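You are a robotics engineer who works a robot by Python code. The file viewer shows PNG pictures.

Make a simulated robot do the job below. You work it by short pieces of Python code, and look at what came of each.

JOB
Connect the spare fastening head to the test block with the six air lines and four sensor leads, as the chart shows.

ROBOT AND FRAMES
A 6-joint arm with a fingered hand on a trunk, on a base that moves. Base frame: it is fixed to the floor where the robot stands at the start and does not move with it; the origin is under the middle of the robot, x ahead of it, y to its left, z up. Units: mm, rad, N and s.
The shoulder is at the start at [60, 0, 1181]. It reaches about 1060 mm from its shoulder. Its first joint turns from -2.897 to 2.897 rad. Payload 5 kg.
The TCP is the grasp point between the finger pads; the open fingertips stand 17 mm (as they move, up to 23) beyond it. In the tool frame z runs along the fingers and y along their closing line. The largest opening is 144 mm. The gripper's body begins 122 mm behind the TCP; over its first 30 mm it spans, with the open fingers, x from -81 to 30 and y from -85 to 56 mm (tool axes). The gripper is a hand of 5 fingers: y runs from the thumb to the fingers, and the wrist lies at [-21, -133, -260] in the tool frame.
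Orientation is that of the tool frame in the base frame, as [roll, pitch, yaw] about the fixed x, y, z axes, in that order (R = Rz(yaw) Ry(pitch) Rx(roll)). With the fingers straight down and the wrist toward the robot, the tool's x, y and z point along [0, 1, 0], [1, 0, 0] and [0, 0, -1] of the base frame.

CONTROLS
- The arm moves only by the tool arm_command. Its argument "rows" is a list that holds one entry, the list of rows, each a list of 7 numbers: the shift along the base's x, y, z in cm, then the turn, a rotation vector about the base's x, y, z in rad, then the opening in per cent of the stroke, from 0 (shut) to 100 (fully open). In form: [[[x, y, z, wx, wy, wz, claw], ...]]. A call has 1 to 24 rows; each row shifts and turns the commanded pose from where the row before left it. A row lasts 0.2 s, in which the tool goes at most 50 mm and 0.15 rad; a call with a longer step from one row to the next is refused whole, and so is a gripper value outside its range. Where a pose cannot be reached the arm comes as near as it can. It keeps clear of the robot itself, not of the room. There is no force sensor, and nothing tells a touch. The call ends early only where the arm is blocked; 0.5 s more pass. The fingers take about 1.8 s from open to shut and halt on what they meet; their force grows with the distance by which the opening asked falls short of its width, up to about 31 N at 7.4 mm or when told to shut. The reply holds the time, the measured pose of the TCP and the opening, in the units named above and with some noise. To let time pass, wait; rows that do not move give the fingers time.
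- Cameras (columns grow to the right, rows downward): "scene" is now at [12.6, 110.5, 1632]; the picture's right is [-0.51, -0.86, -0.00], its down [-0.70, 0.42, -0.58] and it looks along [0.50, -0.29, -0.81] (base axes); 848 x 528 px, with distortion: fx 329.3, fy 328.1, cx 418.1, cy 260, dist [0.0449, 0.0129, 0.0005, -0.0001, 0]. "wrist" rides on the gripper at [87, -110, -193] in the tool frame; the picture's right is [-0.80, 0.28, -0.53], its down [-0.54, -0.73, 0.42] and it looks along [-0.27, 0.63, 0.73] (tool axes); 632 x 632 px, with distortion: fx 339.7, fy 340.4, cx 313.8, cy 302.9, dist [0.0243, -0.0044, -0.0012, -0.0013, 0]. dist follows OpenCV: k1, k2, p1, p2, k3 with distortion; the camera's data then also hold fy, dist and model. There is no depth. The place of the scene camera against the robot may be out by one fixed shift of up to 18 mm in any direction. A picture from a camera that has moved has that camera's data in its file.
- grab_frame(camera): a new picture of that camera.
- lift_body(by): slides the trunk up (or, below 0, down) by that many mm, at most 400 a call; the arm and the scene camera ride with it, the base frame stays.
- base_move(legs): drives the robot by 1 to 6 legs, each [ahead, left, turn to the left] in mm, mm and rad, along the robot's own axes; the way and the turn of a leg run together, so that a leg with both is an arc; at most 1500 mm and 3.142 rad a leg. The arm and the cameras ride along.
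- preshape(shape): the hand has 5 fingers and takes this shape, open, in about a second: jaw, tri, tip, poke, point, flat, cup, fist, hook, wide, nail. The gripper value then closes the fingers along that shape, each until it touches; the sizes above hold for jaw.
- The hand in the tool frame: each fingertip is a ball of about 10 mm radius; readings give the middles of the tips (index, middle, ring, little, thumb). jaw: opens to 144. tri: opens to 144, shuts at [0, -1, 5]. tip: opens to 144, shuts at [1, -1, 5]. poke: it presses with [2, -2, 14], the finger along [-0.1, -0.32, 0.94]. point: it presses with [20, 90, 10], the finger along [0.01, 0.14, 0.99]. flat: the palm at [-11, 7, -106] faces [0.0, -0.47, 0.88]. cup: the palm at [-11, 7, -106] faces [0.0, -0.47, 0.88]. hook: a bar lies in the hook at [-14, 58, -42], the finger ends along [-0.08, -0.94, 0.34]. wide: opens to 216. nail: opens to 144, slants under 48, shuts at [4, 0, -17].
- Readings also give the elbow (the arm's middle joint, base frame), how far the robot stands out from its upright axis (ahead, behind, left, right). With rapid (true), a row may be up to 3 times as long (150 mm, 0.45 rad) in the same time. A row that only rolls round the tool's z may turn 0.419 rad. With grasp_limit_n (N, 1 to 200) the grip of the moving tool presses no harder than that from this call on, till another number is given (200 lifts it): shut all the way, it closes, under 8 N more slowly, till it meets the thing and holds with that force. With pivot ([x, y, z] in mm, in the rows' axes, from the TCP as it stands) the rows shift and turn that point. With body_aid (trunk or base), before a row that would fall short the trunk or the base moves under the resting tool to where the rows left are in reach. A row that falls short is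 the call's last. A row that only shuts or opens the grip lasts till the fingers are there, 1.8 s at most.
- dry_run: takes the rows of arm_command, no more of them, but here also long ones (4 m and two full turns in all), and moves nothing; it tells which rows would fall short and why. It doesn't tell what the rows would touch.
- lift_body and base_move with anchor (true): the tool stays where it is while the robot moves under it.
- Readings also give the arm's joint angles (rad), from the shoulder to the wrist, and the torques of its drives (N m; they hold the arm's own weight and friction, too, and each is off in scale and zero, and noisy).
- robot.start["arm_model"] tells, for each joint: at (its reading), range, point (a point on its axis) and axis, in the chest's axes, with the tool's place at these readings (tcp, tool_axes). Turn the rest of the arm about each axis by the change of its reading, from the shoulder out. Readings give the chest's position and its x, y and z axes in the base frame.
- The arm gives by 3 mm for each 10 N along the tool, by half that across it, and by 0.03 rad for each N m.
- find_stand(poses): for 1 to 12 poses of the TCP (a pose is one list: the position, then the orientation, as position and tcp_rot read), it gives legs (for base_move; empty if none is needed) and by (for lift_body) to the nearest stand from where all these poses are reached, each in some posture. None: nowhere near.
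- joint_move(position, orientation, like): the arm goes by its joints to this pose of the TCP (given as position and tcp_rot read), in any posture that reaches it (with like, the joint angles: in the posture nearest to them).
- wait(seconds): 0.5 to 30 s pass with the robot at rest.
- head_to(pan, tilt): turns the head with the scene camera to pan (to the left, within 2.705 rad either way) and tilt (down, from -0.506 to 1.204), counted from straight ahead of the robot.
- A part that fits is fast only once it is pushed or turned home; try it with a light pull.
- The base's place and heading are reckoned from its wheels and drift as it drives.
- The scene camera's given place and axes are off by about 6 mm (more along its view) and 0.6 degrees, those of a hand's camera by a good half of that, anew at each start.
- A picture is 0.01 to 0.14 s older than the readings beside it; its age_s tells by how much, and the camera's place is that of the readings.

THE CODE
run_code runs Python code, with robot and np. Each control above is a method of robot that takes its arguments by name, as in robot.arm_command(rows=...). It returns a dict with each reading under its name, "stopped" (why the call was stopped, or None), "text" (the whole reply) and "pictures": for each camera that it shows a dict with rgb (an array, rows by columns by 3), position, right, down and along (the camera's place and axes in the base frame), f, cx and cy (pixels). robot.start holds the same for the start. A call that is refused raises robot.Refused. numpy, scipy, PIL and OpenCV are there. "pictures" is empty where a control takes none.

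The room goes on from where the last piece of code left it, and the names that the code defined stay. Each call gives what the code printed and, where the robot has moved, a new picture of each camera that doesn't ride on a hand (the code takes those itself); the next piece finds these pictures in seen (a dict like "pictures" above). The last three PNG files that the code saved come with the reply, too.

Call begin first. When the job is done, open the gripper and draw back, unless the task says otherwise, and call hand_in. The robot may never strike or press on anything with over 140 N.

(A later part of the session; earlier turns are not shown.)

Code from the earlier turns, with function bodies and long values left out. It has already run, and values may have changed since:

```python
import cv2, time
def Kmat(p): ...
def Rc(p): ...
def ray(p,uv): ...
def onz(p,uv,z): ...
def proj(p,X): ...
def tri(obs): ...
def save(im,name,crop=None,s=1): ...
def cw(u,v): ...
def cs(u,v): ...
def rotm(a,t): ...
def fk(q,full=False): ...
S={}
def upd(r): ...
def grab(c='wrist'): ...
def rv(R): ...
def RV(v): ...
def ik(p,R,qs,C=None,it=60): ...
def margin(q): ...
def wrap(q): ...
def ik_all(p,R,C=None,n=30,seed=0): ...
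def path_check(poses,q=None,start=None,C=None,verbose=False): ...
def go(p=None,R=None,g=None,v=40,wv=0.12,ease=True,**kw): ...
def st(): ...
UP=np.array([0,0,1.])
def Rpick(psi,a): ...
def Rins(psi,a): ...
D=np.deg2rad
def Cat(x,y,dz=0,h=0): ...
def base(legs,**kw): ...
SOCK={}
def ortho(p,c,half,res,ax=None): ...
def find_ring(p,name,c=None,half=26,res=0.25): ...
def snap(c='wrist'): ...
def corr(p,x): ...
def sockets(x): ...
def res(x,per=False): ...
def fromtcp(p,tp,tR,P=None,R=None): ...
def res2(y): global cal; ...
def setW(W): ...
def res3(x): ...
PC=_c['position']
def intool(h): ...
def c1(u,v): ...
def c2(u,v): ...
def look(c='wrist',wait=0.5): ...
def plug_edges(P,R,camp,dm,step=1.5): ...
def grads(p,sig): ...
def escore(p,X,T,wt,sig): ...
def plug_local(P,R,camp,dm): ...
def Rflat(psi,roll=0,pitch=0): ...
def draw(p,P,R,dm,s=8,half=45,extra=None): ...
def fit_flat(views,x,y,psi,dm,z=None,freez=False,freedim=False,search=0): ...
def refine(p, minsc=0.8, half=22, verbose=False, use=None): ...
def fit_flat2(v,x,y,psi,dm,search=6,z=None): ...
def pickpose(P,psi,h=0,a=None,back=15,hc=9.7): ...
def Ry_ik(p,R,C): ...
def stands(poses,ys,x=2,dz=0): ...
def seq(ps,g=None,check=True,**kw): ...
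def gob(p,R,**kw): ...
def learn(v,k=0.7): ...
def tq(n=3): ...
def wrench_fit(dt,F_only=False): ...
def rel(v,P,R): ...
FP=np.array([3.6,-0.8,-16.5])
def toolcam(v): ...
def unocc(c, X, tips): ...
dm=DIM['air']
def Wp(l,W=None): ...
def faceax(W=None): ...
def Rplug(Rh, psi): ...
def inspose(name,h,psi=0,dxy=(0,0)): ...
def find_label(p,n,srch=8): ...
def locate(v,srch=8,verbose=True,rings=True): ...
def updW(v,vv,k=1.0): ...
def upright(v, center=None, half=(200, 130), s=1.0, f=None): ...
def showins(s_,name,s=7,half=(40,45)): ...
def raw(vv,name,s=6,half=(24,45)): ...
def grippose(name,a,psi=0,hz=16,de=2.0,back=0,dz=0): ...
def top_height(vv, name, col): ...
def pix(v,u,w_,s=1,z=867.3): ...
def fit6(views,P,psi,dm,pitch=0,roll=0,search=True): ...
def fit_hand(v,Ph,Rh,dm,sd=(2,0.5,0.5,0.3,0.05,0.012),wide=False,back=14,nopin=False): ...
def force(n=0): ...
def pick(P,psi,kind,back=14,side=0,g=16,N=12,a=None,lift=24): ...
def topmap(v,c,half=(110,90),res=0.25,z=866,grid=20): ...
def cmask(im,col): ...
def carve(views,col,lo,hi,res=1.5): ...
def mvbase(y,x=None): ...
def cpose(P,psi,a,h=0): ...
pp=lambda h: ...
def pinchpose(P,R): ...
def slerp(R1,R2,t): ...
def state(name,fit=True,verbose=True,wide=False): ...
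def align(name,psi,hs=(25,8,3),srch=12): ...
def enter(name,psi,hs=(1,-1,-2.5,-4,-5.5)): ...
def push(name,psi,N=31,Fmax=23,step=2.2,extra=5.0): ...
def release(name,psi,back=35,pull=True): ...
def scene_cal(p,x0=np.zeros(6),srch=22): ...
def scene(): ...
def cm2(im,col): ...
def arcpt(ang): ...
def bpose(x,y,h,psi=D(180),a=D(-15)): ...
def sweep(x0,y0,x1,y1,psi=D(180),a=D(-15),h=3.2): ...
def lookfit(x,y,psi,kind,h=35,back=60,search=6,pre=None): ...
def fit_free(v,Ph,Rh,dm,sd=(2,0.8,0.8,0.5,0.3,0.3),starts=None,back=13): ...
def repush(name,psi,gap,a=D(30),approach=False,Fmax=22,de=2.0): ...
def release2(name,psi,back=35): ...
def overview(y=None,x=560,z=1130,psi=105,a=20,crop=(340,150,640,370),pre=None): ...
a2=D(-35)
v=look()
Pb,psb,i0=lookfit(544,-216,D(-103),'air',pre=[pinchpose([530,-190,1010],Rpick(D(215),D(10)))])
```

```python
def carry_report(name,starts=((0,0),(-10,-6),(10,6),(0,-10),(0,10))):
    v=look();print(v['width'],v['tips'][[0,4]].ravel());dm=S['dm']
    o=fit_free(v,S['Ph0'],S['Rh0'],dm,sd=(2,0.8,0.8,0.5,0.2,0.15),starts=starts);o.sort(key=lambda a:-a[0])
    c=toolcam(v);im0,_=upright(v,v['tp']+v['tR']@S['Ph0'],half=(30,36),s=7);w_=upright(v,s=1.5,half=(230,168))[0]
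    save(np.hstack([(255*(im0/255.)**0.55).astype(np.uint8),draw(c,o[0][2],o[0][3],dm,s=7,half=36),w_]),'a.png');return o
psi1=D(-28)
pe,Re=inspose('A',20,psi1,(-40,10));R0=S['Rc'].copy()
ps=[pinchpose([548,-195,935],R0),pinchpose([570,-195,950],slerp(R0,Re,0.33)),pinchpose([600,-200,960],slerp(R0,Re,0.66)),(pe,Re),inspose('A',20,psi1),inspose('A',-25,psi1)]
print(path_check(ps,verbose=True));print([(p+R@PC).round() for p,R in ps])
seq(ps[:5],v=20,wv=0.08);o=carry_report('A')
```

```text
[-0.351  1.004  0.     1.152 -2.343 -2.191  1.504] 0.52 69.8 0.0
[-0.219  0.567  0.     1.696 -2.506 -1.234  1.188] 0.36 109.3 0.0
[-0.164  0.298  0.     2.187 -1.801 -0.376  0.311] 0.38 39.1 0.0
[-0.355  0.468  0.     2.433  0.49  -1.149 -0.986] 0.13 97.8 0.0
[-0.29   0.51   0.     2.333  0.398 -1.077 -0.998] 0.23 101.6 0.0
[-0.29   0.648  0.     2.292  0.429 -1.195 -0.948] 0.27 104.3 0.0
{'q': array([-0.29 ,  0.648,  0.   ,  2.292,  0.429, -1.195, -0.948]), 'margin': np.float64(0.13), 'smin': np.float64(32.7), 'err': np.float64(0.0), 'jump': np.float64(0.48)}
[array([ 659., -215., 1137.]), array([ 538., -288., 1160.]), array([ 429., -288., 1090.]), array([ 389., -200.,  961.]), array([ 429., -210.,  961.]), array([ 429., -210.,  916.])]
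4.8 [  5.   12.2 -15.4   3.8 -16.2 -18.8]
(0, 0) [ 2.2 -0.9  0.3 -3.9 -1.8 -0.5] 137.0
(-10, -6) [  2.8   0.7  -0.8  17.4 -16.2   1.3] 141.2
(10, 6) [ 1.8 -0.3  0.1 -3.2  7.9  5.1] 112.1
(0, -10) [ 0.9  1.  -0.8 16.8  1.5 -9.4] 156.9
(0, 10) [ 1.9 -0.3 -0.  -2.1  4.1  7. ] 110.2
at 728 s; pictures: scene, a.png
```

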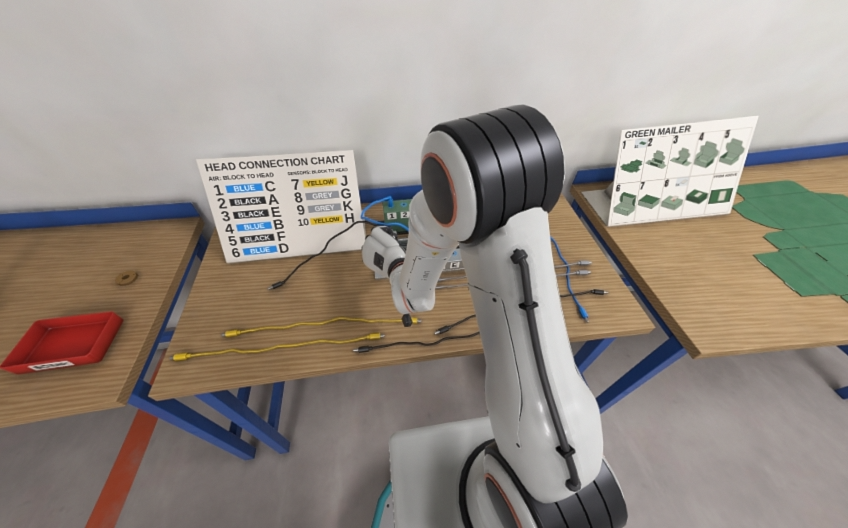

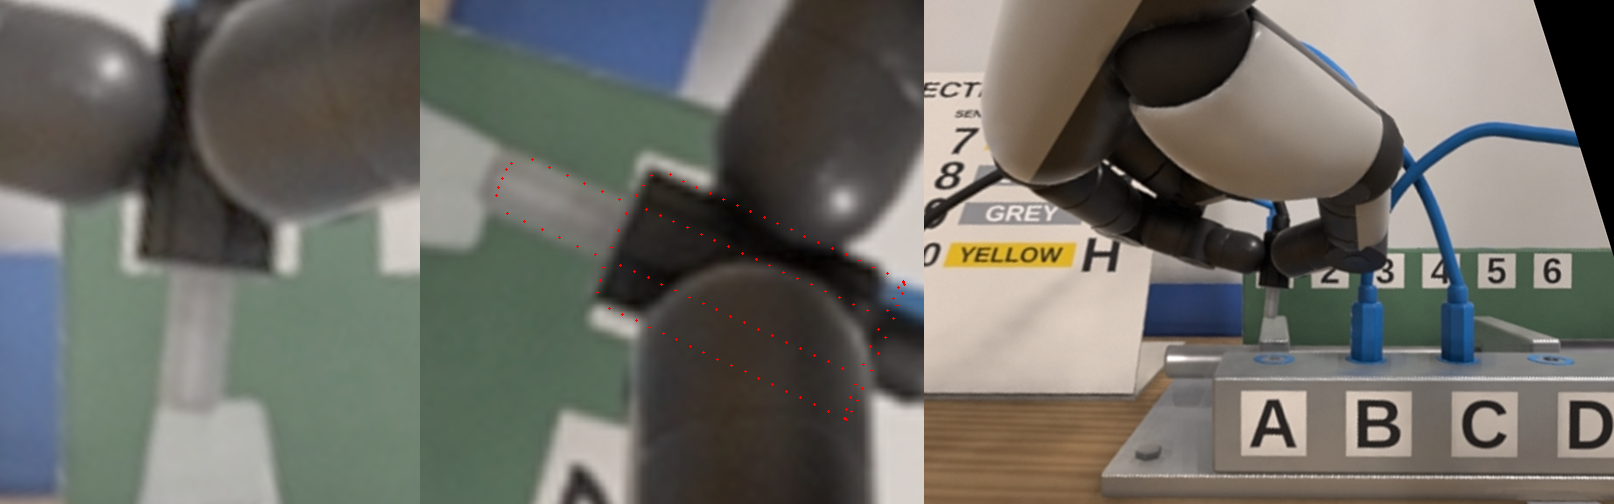

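```python
def adj(Ph,Rh,t,back=13):
    t=np.array(t,float);piv=Ph-back*Rh[:,0];R=Rh@RV([0,D(t[4]),D(t[5])])@RV([D(t[3]),0,0]);return piv+Rh@t[:3]+back*R[:,0],R
S['Ph'],S['Rh']=adj(S['Ph0'],S['Rh0'],[1.5,1,-0.8,17,-4,-5.5])
gob(*inspose('A',9,psi1),v=6,wv=0.04);o=carry_report('A',starts=((0,-10),(-6,-5),(-12,-1),(5,-12)))
```

```text
4.3 [  4.6  12.  -15.2   3.  -16.  -17.8]
(0, -10) [  2.4   0.8  -0.9  16.1 -14.    3. ] 135.4
(-6, -5) [  2.4   0.8  -0.9  16.2 -13.3   2.5] 136.6
(-12, -1) [ 1.5  0.9 -0.9 16.6 -6.1 -1.6] 159.6
(5, -12) [ 0.6  1.1 -1.  18.3  2.7 -7.1] 146.9
at 730 s; pictures: scene, a.png
```

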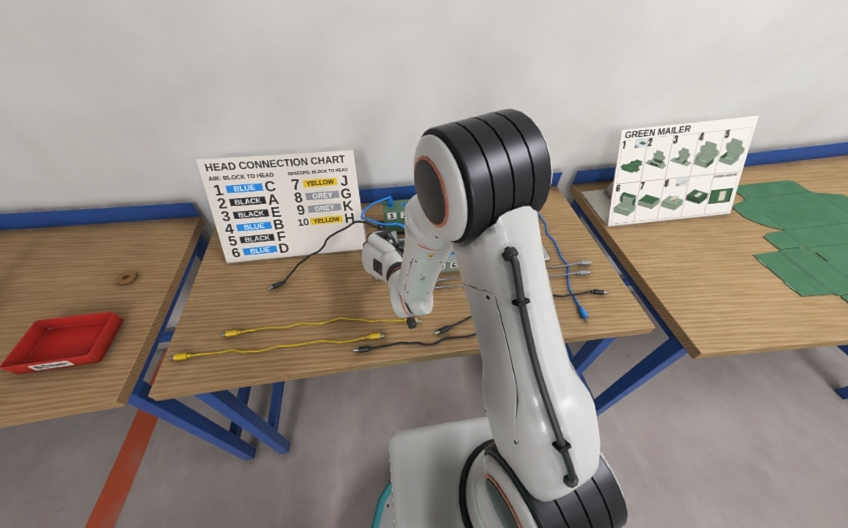

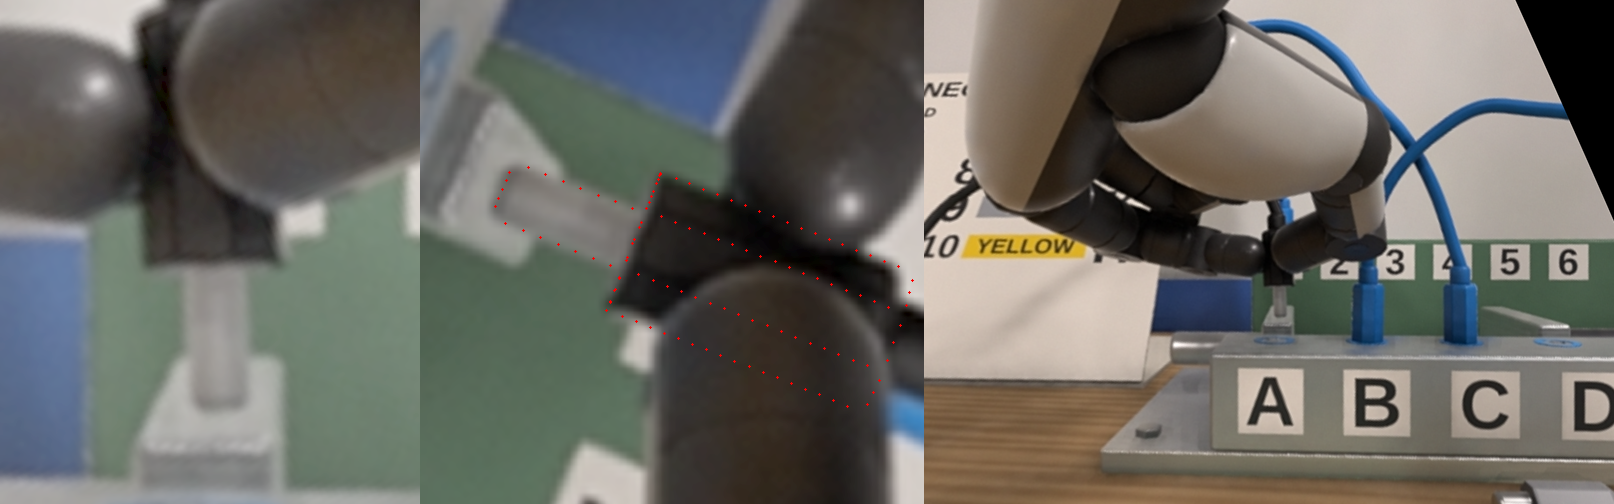

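```python
S['Ph0'],S['Rh0']=o[0][2:];S['Ph'],S['Rh']=o[0][2:]
ims=align('A',psi1,hs=(7,3),srch=6);ims2=enter('A',psi1);save(np.hstack(ims+ims2),'a.png')
```

```text
loc 5 6 A B C D [ 0.053 -1.03  -0.402  0.243  0.19   0.33 ] res 0.06
fit [ 0.2  0.1 -0.1  0.  -0.3 -0.3] 143
tip [-0.4  1.1  6.9] tilt [-0.6  0. ] fit [ 0.2  0.2 -0.1 -0.1 -1.1  0.1] 139 F [0. 0. 0.] w 4.1
tip [ 1.  -0.3  2.7] tilt [ 0.4 -0.4] fit [ 0.4  0.1 -0.2  0.  -0.5 -0.1] 134 F [0. 0. 0.] w 4.1
1 [0. 0.] tip [ 0.8 -0.1  0.5] tilt [0.4 0. ] F [ 1.3 -0.  -0.8] w 4.2
-1 [0. 0.] tip [ 0.4 -0.  -0.4] tilt [0.4 0. ] F [0.2 0.3 0.2] w 4.2
-2.5 [0. 0.] tip [-0.2  0.1 -2.5] tilt [0.4 0. ] F [0.5 0.2 1.3] w 3.6
-4 [0. 0.] tip [-0.6 -0.7 -3.7] tilt [0.3 0. ] F [ 0.1 -0.1  3.1] w 2.9
-5.5 [0. 0.] tip [-0.2 -0.6 -4.3] tilt [0.4 0. ] F [-1.3 -0.2  5.3] w 3.2
at 740 s; pictures: scene, a.png
```

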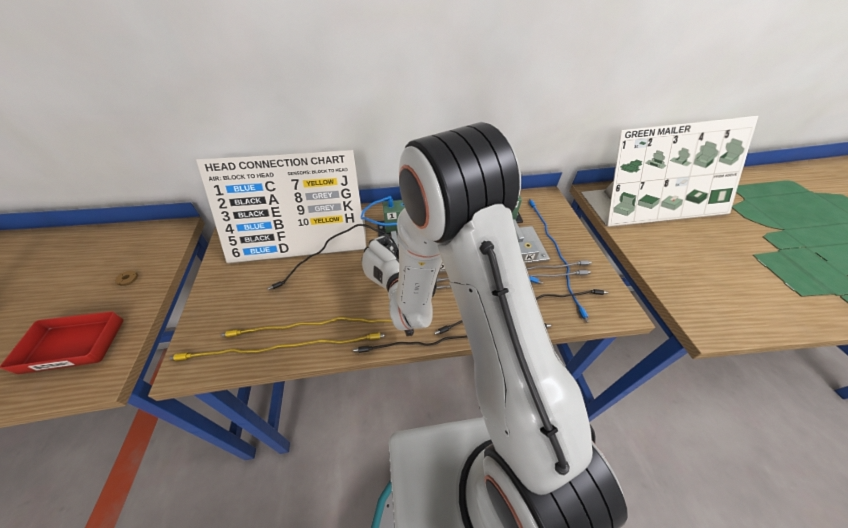

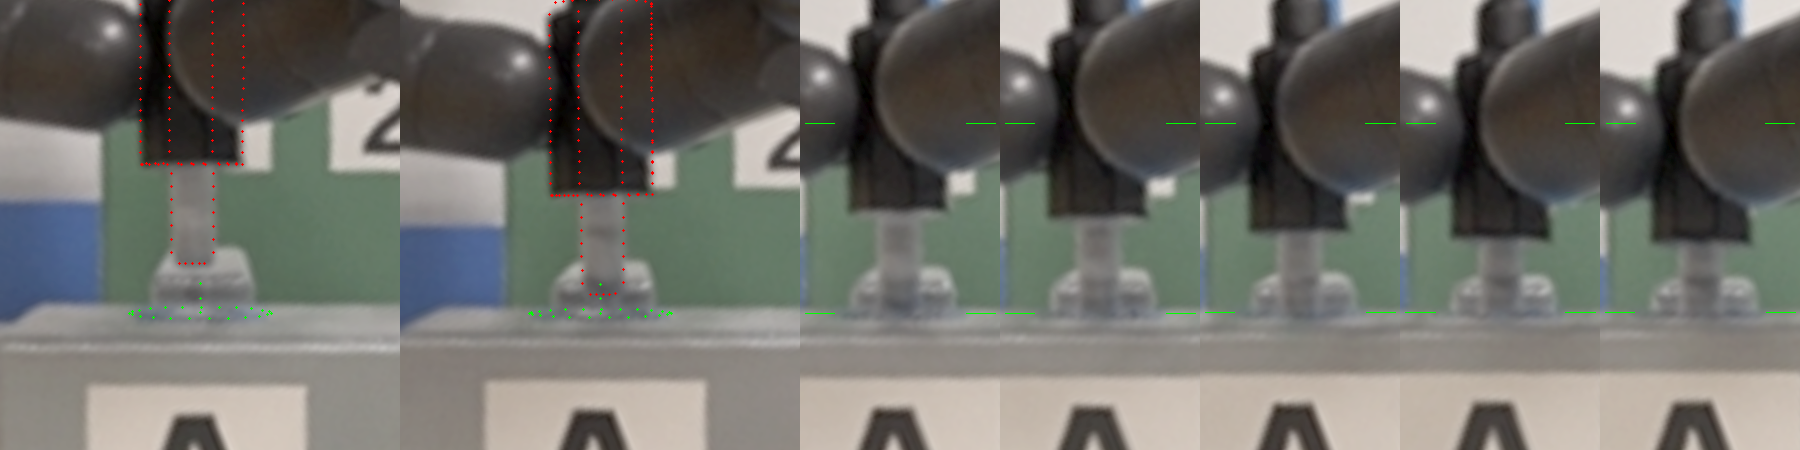

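```python
def preseat(name,psi,Fstop=11,depth=8.0):
    ims=[]
    for k in range(6):
        S['h']-=1.8;gob(*inspose(name,S['h'],psi,S['dxy']),v=4);print(round(S['h'],1),S['dxy'].round(1),end=' ');s_=state(name,fit=False);ims.append(raw(s_['v'],name,s=5,half=(18,45)))
        Fx=s_['F'][:2]
        if np.linalg.norm(Fx)>2: S['dxy']=S['dxy']+np.clip(0.2*Fx,-0.6,0.6)
        if (s_['F'][2]>Fstop and s_['tip'][2]<-6.3) or s_['tip'][2]<-depth-1 or s_['F'][2]>17: break
    S['Fz']=s_['F'][2];S['last']=s_;return ims
def letgo(name,psi):
    S['h']+=max(S['Fz']-3,0)/3.0;gob(*inspose(name,S['h'],psi,S['dxy']),v=4);go(g=13,grasp_limit_n=5);v=look();return [raw(locate(v,4,False) or v,name,s=5,half=(18,45))]
ims=preseat('A',psi1);save(np.hstack(ims),'a.png')
```

```text
-7.3 [0. 0.] tip [-0.8 -0.6 -6.4] tilt [0.3 0. ] F [-0.5 -0.2  4.4] w 3.0
-9.1 [0. 0.] tip [-0.9 -0.5 -7. ] tilt [0.5 0.1] F [-0.3 -0.2  9. ] w 3.0
-10.9 [0. 0.] tip [-0.6 -0.4 -7.8] tilt [0.5 0.1] F [-1.8 -0.7 12. ] w 3.0
at 743 s; pictures: scene, a.png
```

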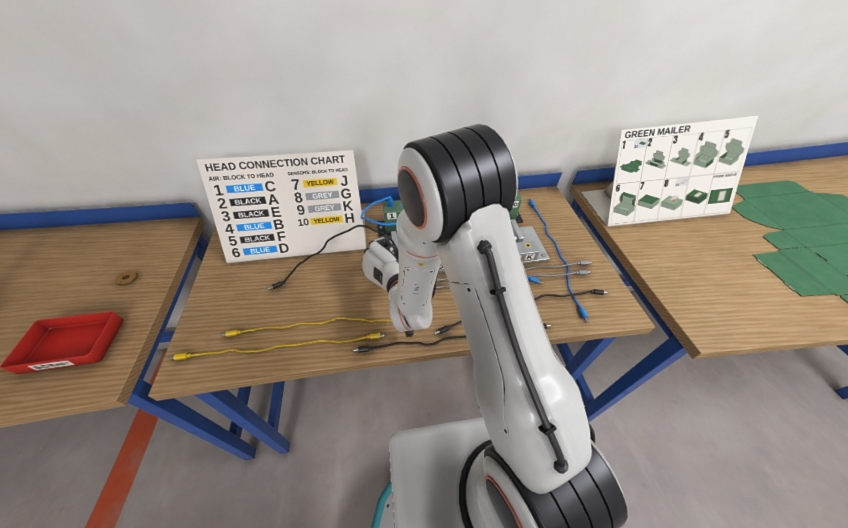

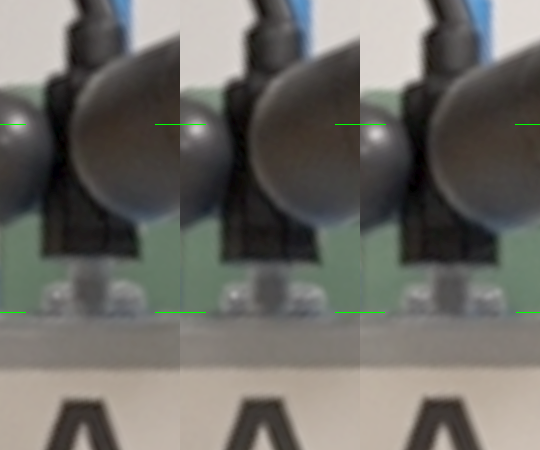

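```python
i0=letgo('A',psi1);ims=repush('A',psi1,6.3,Fmax=19);save(np.hstack(i0+ims[:1]+ims[1:][-8:]),'a.png')
```

```text
-2.2 [0. 0.] [ 1.   0.2 -0.5] [1.  1.1 7.6] 7.5
-4.4 [0. 0.] [ 1.1  0.2 -1. ] [2.8 2.2 9. ] 7.5
-6.6 [0.3 0.3] [ 1.2  0.4 -1.7] [ 1.3  1.3 14.4] 7.7
-8.8 [0.3 0.3] [ 1.1  0.7 -2.4] [ 1.5  1.6 16.5] 7.6
-11.0 [0.3 0.3] [ 0.8  1.1 -3.5] [ 1.9  0.6 19.1] 7.7
-13.2 [0.3 0.3] [ 0.7  1.4 -4.4] [ 1.9  0.1 20.8] 7.6
-15.4 [0.3 0.3] [ 1.   1.6 -5.4] [ 0.6  0.3 23.3] 8.5
-17.6 [0.3 0.3] [ 0.7  1.9 -6.3] [ 0.7 -0.3 26.4] 8.5
-19.8 [0.3 0.3] [ 0.5  2.1 -7.3] [ 1.  -0.9 28.3] 8.6
-22.0 [0.3 0.3] [ 0.3  1.9 -8.5] [ 0.3  0.  31.6] 8.4
at 762 s; pictures: scene, a.png
```

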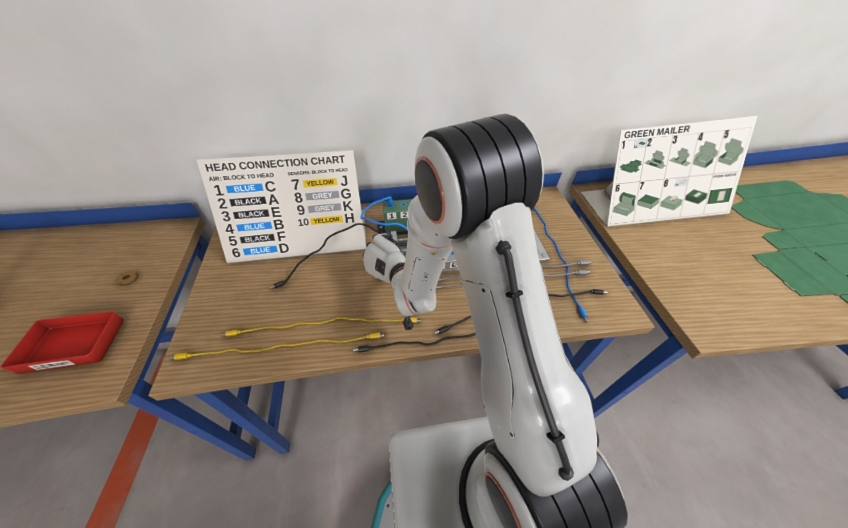

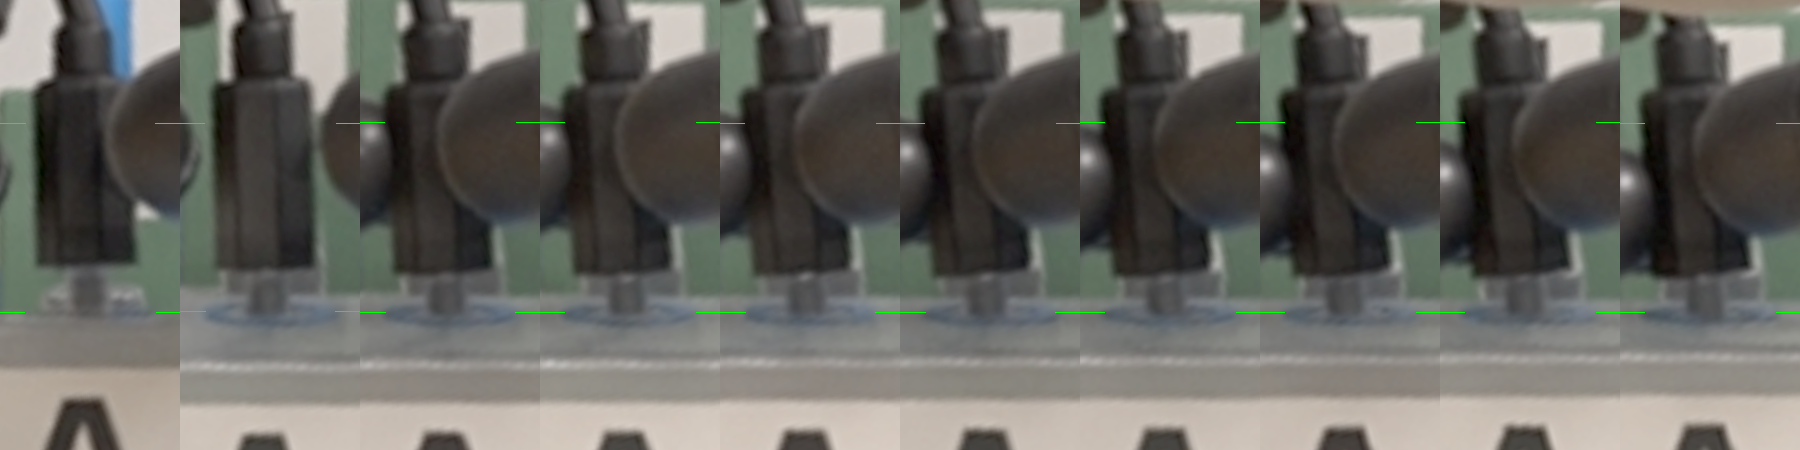

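```python
def unload_open(g=14):
    r=S['rp'];dz=r['dz']+max(r['F']-4,0)/3.0;p,R=r['gp'](dz=dz);gob(p+[*r['dxy'],0],R,v=4);go(g=g,grasp_limit_n=5)
def repush(name,psi,gap,a=D(33),approach=False,Fmax=19,de=2.0,roll=D(6),N=28,Fcap=24,up=18):
    hz=gap+up;e=np.array([np.cos(psi),np.sin(psi),0]);R0=RV(e*roll)@Rins(psi,a)
    def gp(back=0,dz=0): return SOCK[name]+[0,0,hz+dz]-(de+back)*e-R0@(FP+[0.6,-1.5,0]),R0
    if approach: gob(*gp(back=30),g=16,v=12);gob(*gp(back=10),v=6)
    go(g=16);gob(*gp(),v=4,wv=0.04);v=look();learn(locate(v,4,False),0.9);gob(*gp(),v=4);S['t0']=tq(2);ims=[raw(locate(look(wait=0),4,False),name,s=5,half=(18,45))]
    go(g=0,grasp_limit_n=N);dz=0;dxy=np.zeros(2)
    for k in range(14):
        dz-=2.2;p,R=gp(dz=dz);gob(p+[*dxy,0],R,v=4);v=look();vv=locate(v,4,False) or v;F=force();d=vv['tp']+vv['tR']@FP-gp()[0]-R0@FP;print(round(dz,1),dxy.round(1),d.round(1),F.round(1),v['width'],((v['tips'][0]-v['tips'][4])@R0[2]).round(1));ims.append(raw(vv,name,s=5,half=(18,45)))
        if (F[2]>Fmax and d[2]<-gap-1.0) or d[2]<-gap-4 or F[2]>Fcap: break
        dxy-=np.clip(0.7*d[:2],-0.8,0.8)*(np.abs(d[:2])>0.25);dxy=np.clip(dxy,-2.5,2.5)
    S['rp']=dict(gp=gp,dz=dz,dxy=dxy,F=F[2]);return ims
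unload_open();ims=repush('A',psi1,5.5);save(np.hstack(ims[:1]+ims[1:][-9:]),'a.png')
```

```text
-2.2 [0. 0.] [ 0.1 -0.4 -0.2] [-0.1 -1.8  3.8] 7.1 1.3
-4.4 [0.  0.3] [ 0.   0.  -0.6] [-0.9 -2.5  6.7] 7.1 1.5
-6.6 [0.  0.3] [ 0.   0.2 -1.3] [-2.  -2.1 10.4] 7.2 -0.1
-8.8 [0.  0.3] [ 0.1  0.7 -2. ] [-2.9 -2.8 13.5] 7.2 -0.1
-11.0 [ 0.  -0.2] [ 0.   0.5 -2.9] [-0.8 -2.  15.5] 7.2 -0.1
-13.2 [ 0.  -0.6] [ 0.3  0.5 -3.7] [-1.7 -1.1 17.6] 7.3 -0.7
-15.4 [-0.2 -0.9] [ 0.1  0.3 -8. ] [-2.1 -0.7 12.4] 7.3 -0.7
-17.6 [-0.2 -1.1] [ 0.2  0.3 -8.1] [-2.8 -0.8 17.9] 8.0 -0.7
-19.8 [-0.2 -1.3] [ 0.1  0.3 -8.8] [-4.  -1.6 23. ] 8.1 -1.2
at 779 s; pictures: scene, a.png
```

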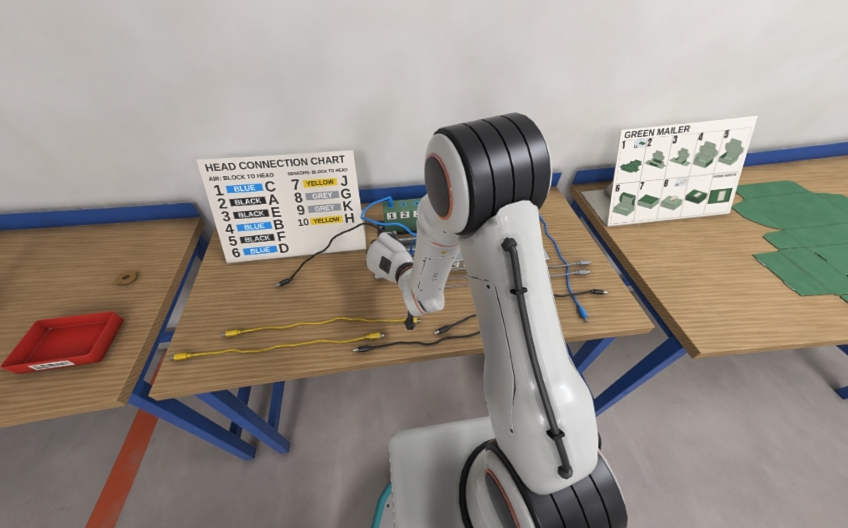

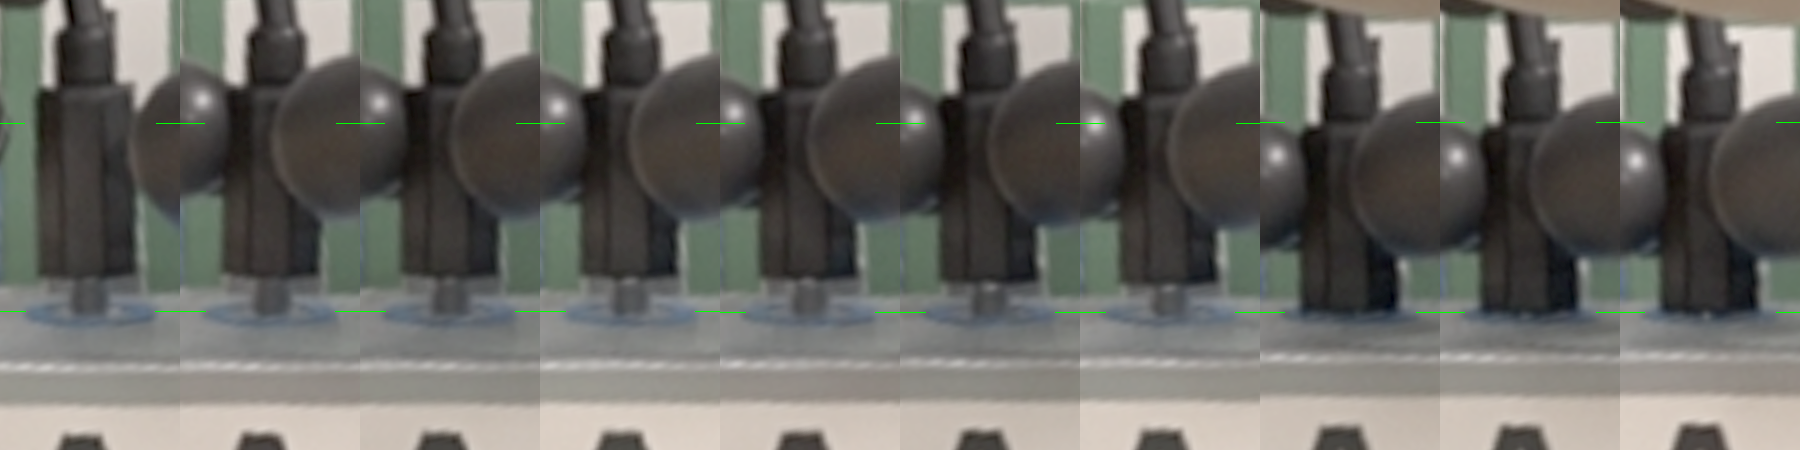

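```python
i=release2('A',psi1,back=40)
p,R=S['pc'].copy(),S['Rc'].copy();go(p+[-8,25,20],R,v=12);v=look();vv=locate(v,4)
def seatview(vv,name,half=(13,22),res=0.1,zc=17):
    z=SOCK[name]-vv['position'];z[2]=0;z/=np.linalg.norm(z);x=np.cross(z,UP)
    im,X=ortho(vv,SOCK[name]+[0,0,zc],half,res,(x,-UP));im=(255*(im/255.)**0.6).astype(np.uint8).copy()
    for hh in (0,26,34):
        r=int(round((zc+half[1]-hh)/res));cv2.line(im,(0,r),(30,r),(0,255,0),1);cv2.line(im,(im.shape[1]-30,r),(im.shape[1],r),(0,255,0),1)
    cv2.putText(im,name,(4,20),0,0.7,(255,0,0),2);return im
save(np.hstack([seatview(vv,n) for n in 'ABC']),'a.png')
```

```text
unload -13.8 7.3; unload -11.0 3.4; unload -9.4 0.1; unload -8.6 -2.1;
 loc 4 5 A B C [-0.916  1.025 -0.344 -0.767 -0.633  0.012] res 0.08
at 789 s; pictures: scene, a.png
```

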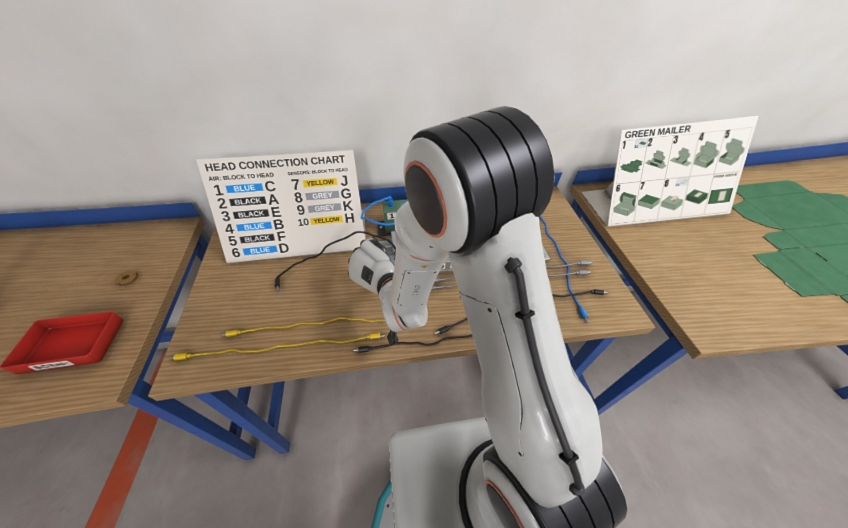

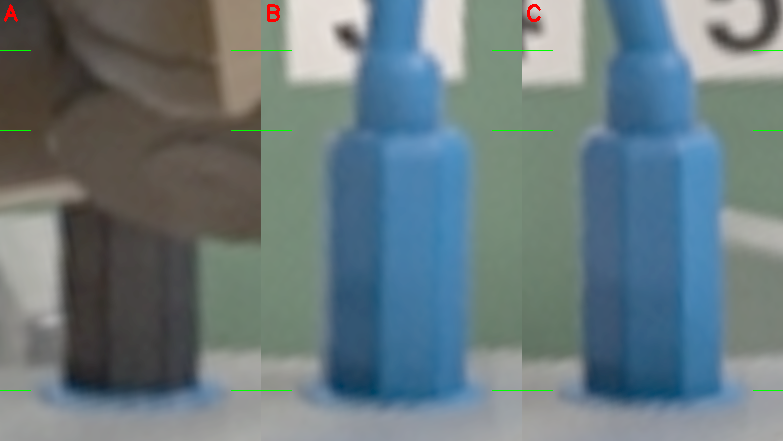

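```python
p,R=S['pc'].copy(),S['Rc'].copy()
seq([pinchpose([590,-200,1000],Rins(D(-20),D(45))),pinchpose([540,-150,1090],Rins(D(-10),D(70)))],v=20)
sc=scene();print(onz(sc,[(277,288),(279,279)],867))
mvbase(-60)
seq([pinchpose([600,90,1030],Rpick(D(165),D(15)))],v=30);v=look();learn(v,1)
save(topmap(v,[640,110],(130,100),0.3),'a.png')
```

```text
[[636.781 138.723 867.   ]
 [669.558 137.466 867.   ]]
[4.0, -57.5, 0.005]
at 797 s; pictures: scene, a.png
```

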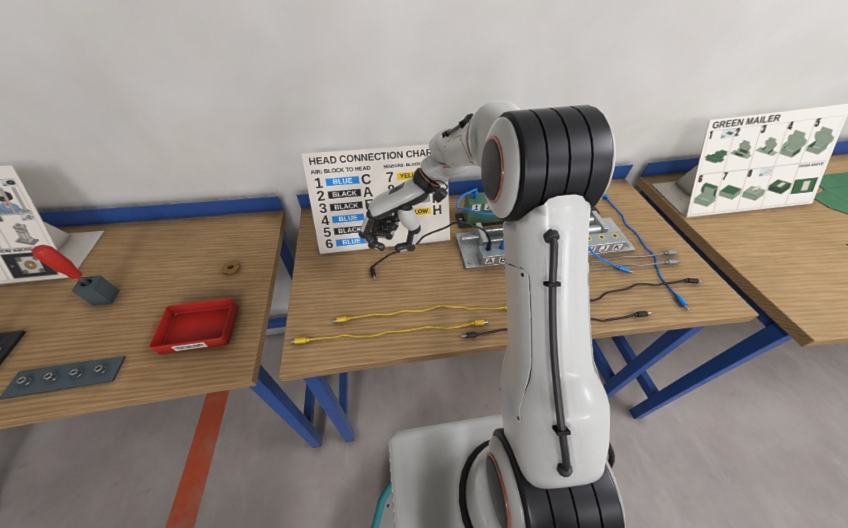

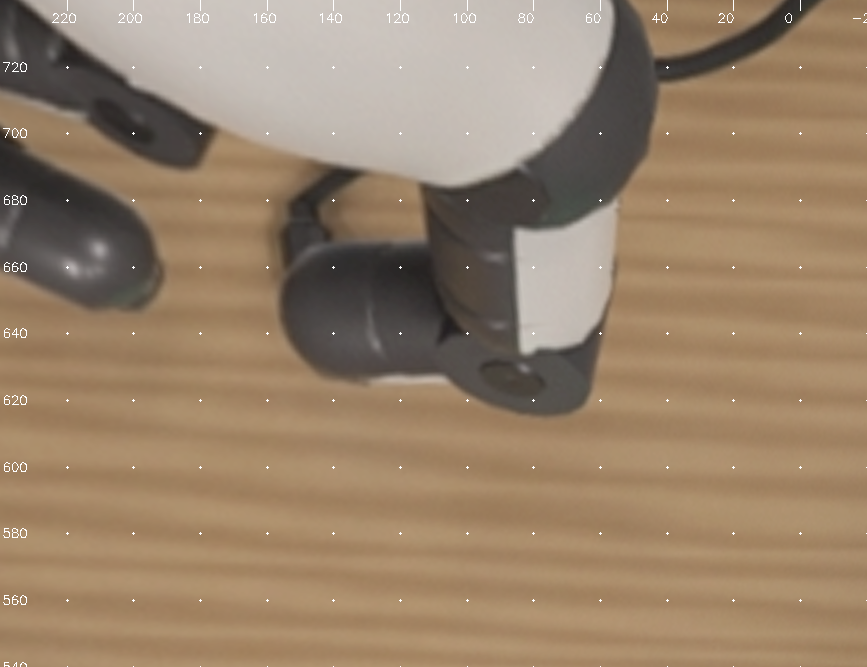

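```python
P=np.array([646,143,867.3]);seq([pickpose(P,D(180),70,a=D(5),back=40)],v=25);v=look();learn(v,1)
Pb,psb,sc=fit_flat2(v,646,143,D(192),dm,search=9);print(Pb,np.rad2deg(psb),sc)
save(np.hstack([draw(v,Pb,Rflat(psb),dm,s=6,half=40),cv2.resize(topmap(v,[680,110],(90,72),0.3),(600,480))]),'a.png')
```

```text
[645.725 143.471 867.3  ] 186.26191974430816 113.64624646777536
at 800 s; pictures: scene, a.png
```

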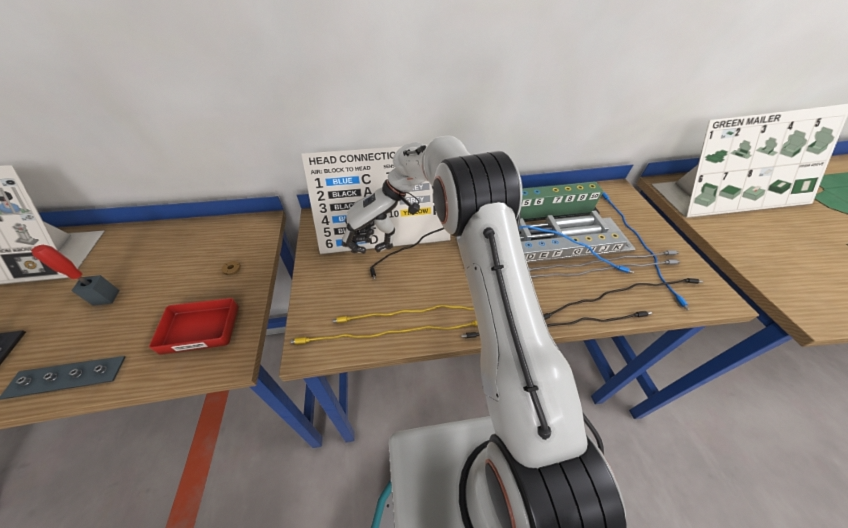

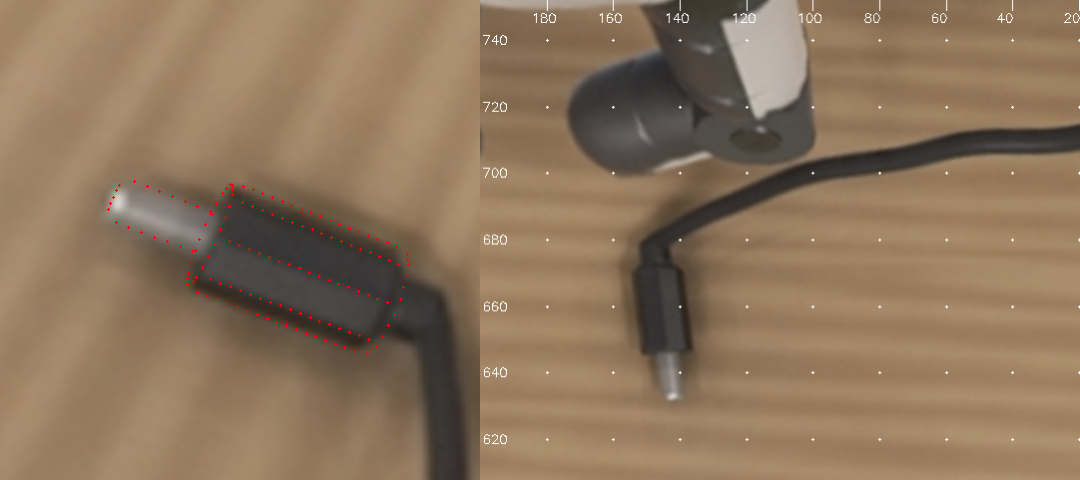

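```python
print(path_check([pickpose(Pb,psb,60),pickpose(Pb,psb,0)],verbose=True))
seq([pickpose(Pb,psb,60,back=10)],v=20)
print(pick(Pb,psb,'air',back=14,N=14))
```

```text
[-0.103  1.277  0.     0.654 -1.811 -2.035  2.316] 0.62 40.2 0.0
[-0.103  1.398  0.     0.577 -1.84  -1.984  2.262] 0.54 34.0 0.0
{'q': array([-0.103,  1.398,  0.   ,  0.577, -1.84 , -1.984,  2.262]), 'margin': np.float64(0.54), 'smin': np.float64(34.0), 'err': np.float64(0.0), 'jump': np.float64(0.2)}
 h 8 [ 0.268 -0.353  0.291] [-0.109 -0.012  0.185]
 h 4 [-0.186  0.187 -0.279] [-0.143  0.214 -0.091]
 h 2 [ 0.845 -0.483  0.592] [-0.131 -0.092  0.286]
 h 0.7 [ 0.551 -0.552  0.65 ] [-0.15   0.042  0.59 ]
 h -0.6 [ 0.847 -0.617  1.49 ] [-0.629 -0.257  2.649]
 shut 9.7 [  3.7  12.8 -16.3] [  4.1 -17.4 -17.5] [ 0.292 -0.507  2.277]
 table fit [-0.377 -0.748 -0.    -0.27  -0.008  2.705] 106 [14.827 -2.184 -6.784] [ 0.891 -0.045  0.452]
 lifted 8.1 [  5.1  11.9 -15.6] [  2.4 -18.2 -17.8] [  0.02    0.368  -0.267 -17.393   0.643   0.494] 111
True
at 813 s; pictures: scene, a.png
```

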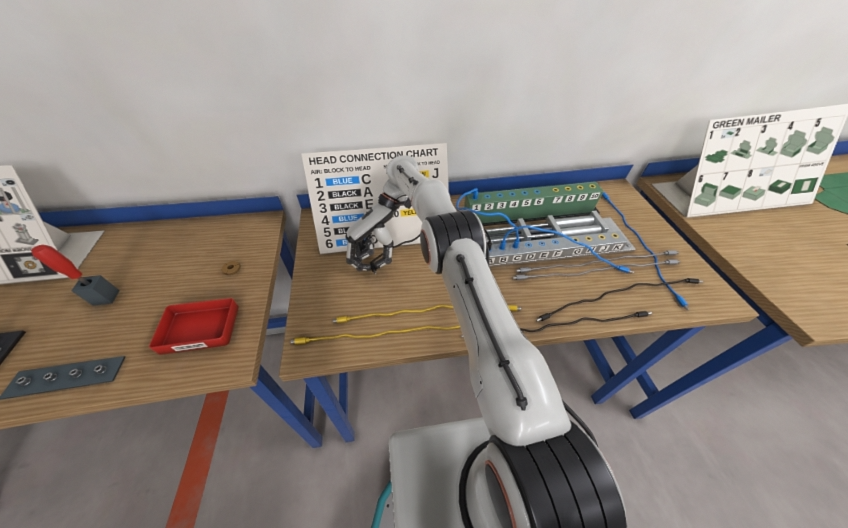

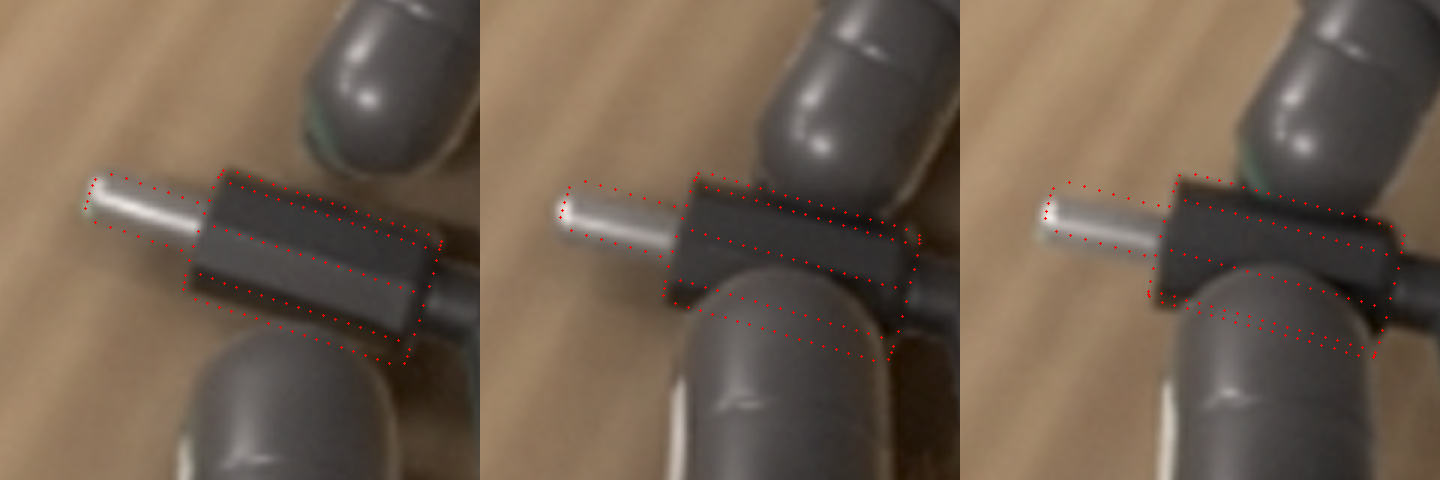

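```python
psi1=D(15);pe,Re=inspose('2',55,psi1);R0=S['Rc'].copy()
ps=[pinchpose([620,100,960],R0),pinchpose([600,-60,1080],Rins(0,D(80))),pinchpose([580,-240,1110],Rins(D(10),D(55))),pinchpose([640,-380,1130],Rins(D(15),D(40))),pinchpose([790,-330,1100],Re),(pe,Re)]
print(path_check(ps+[inspose('2',-25,psi1)],verbose=True));ims=[]
for k in range(6):
    seq(ps[k:k+1],v=22,wv=0.08)
    if k>=2: upd(robot.wait(seconds=0.5));print(S['w']);ims.append(grab('scene')['rgb'][130:300,430:640])
save(np.hstack(ims),'b.png',s=2.2);o=carry_report('2',starts=((0,0),(-6,-3),(0,-8),(6,4)))
```

```text
[-0.045  1.021  0.     1.049 -1.906 -1.917  2.125] 0.88 71.3 0.0
[ 0.272  0.355  0.     1.741 -2.01  -1.405  1.313] 0.82 113.7 0.0
[ 0.687  0.367  0.     1.726 -1.788 -1.647  0.678] 0.84 111.6 0.0
[ 0.852  0.748  0.     1.177 -1.511 -2.013  0.671] 0.85 76.8 0.0
[ 0.697  1.027  0.     0.884 -1.331 -1.846  0.585] 0.85 62.7 0.0
[ 0.566  1.086  0.     0.919 -1.363 -1.651  0.447] 0.88 67.5 0.0
[ 0.566  1.218  0.     0.878 -1.358 -1.618  0.343] 0.84 64.9 0.0
{'q': array([ 0.566,  1.218,  0.   ,  0.878, -1.358, -1.618,  0.343]), 'margin': np.float64(0.79), 'smin': np.float64(54.7), 'err': np.float64(0.0), 'jump': np.float64(0.19)}
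5.9
6.0
6.0
6.3
6.3 [  5.1  11.9 -15.6   2.9 -16.7 -18.9]
(0, 0) [ 0.6  1.1 -1.  12.9 -3.  -0.6] 172.8
(-6, -3) [ 0.9  0.8 -1.  19.5 -6.7  2.1] 162.7
(0, -8) [ 0.9  0.8 -1.  19.  -5.9  1.7] 166.4
(6, 4) [ 0.7  1.1 -1.1 12.9 -3.2 -0.6] 172.8
at 831 s; pictures: scene, b.png, a.png
```

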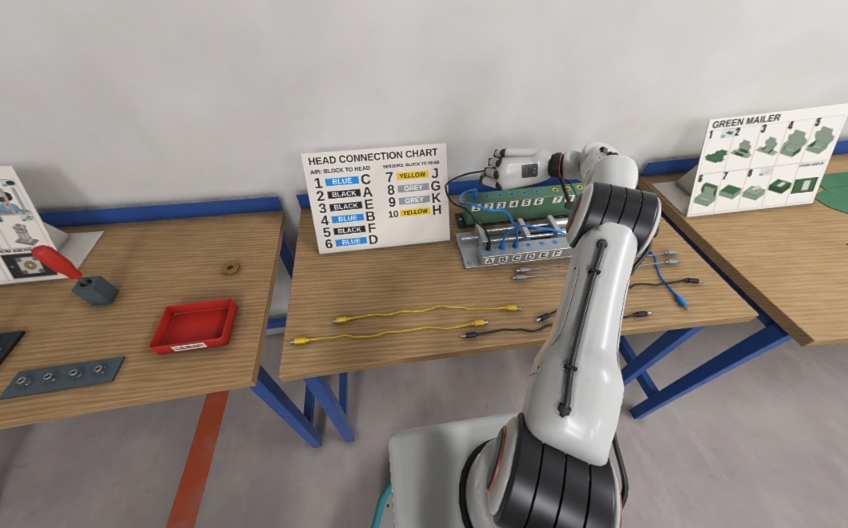

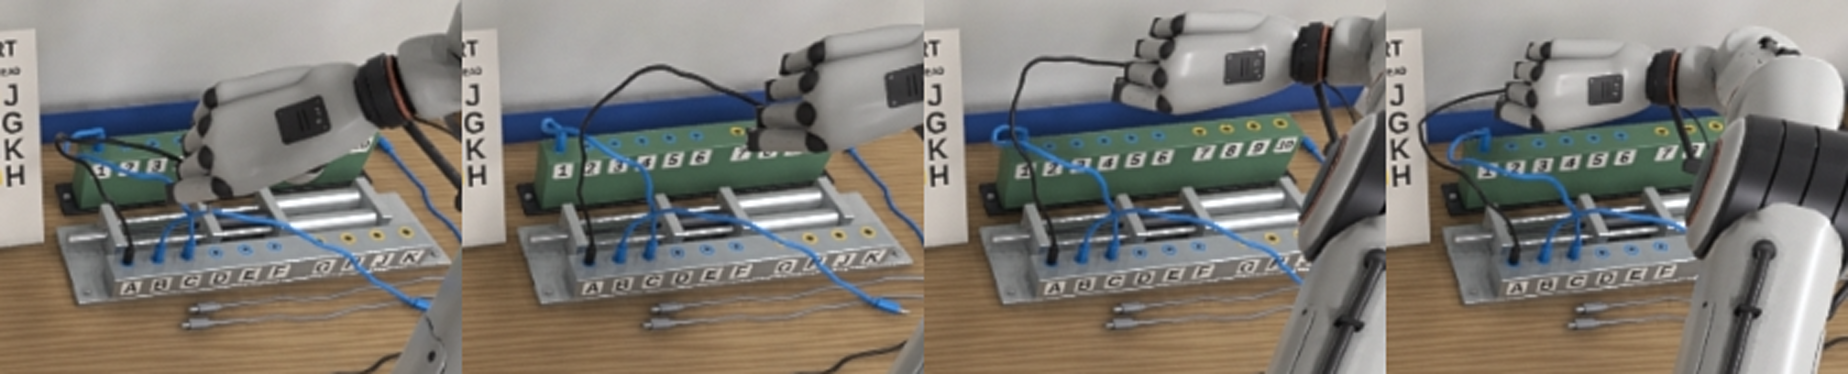

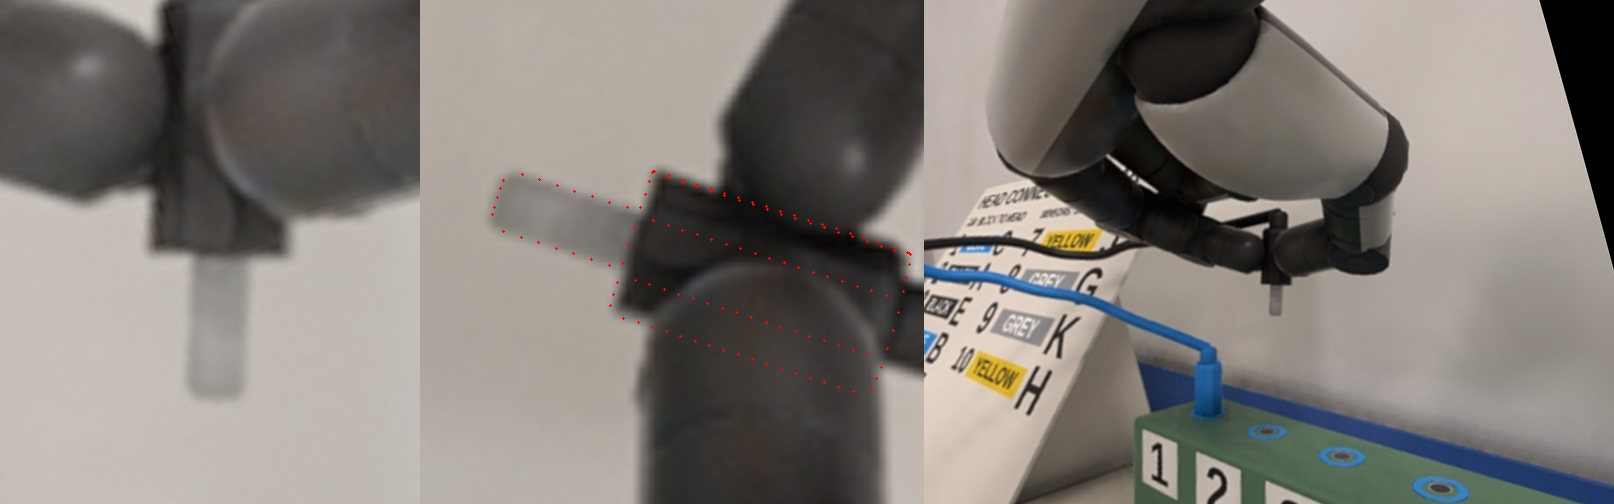

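```python
S['Ph0'],S['Rh0']=o[0][2:];S['Ph'],S['Rh']=o[0][2:]
ims=align('2',psi1,hs=(25,8,3),srch=14);ims2=enter('2',psi1);save(np.hstack(ims[1:]+ims2),'a.png');save(upright(look(wait=0),s=1.5,half=(230,168))[0],'w.png')
```

```text
loc 1 2 r2 3 r3 4 r4 r5 [-0.346 -4.625 -0.002  0.386  0.194 -1.715] res 0.16
fit [ 0.  -0.1 -0.1  0.3 -0.2  0. ] 155
tip [ 0.2  0.6 24.7] tilt [0.4 0.1] fit [-0.2  0.1 -0.2 -0.8  0.4  0.1] 162 F [0. 0. 0.] w 6.2
tip [ 1.2 -1.   8.4] tilt [ 0.5 -0.4] fit [-0.2 -0.  -0.1  0.3  0.6  0.3] 163 F [0. 0. 0.] w 6.2
tip [-0.4  0.1  3. ] tilt [-0.   0.3] fit [-0.2  0.  -0.2 -1.2  0.5  0.1] 159 F [0. 0. 0.] w 6.2
1 [0. 0.] tip [-0.1 -0.3  1.2] tilt [-0.2 -0.2] F [-0.   0.3 -0.1] w 6.2
-1 [0. 0.] tip [ 0.2  0.2 -0.1] tilt [-0.2 -0.2] F [ 0.   0.1 -0. ] w 6.2
-2.5 [0. 0.] tip [ 0.3 -0.5 -1.7] tilt [-0.3 -0.2] F [-0.5  0.8  0.9] w 6.2
-4 [0. 0.] tip [-0.2  0.2 -3. ] tilt [-0.2 -0.2] F [ 0.5 -0.9  1.4] w 6.2
-5.5 [0. 0.] tip [-0.1 -0.4 -4.2] tilt [-0.2 -0.2] F [ 0.3 -1.1  2.4] w 5.4
at 843 s; pictures: scene, a.png, w.png
```

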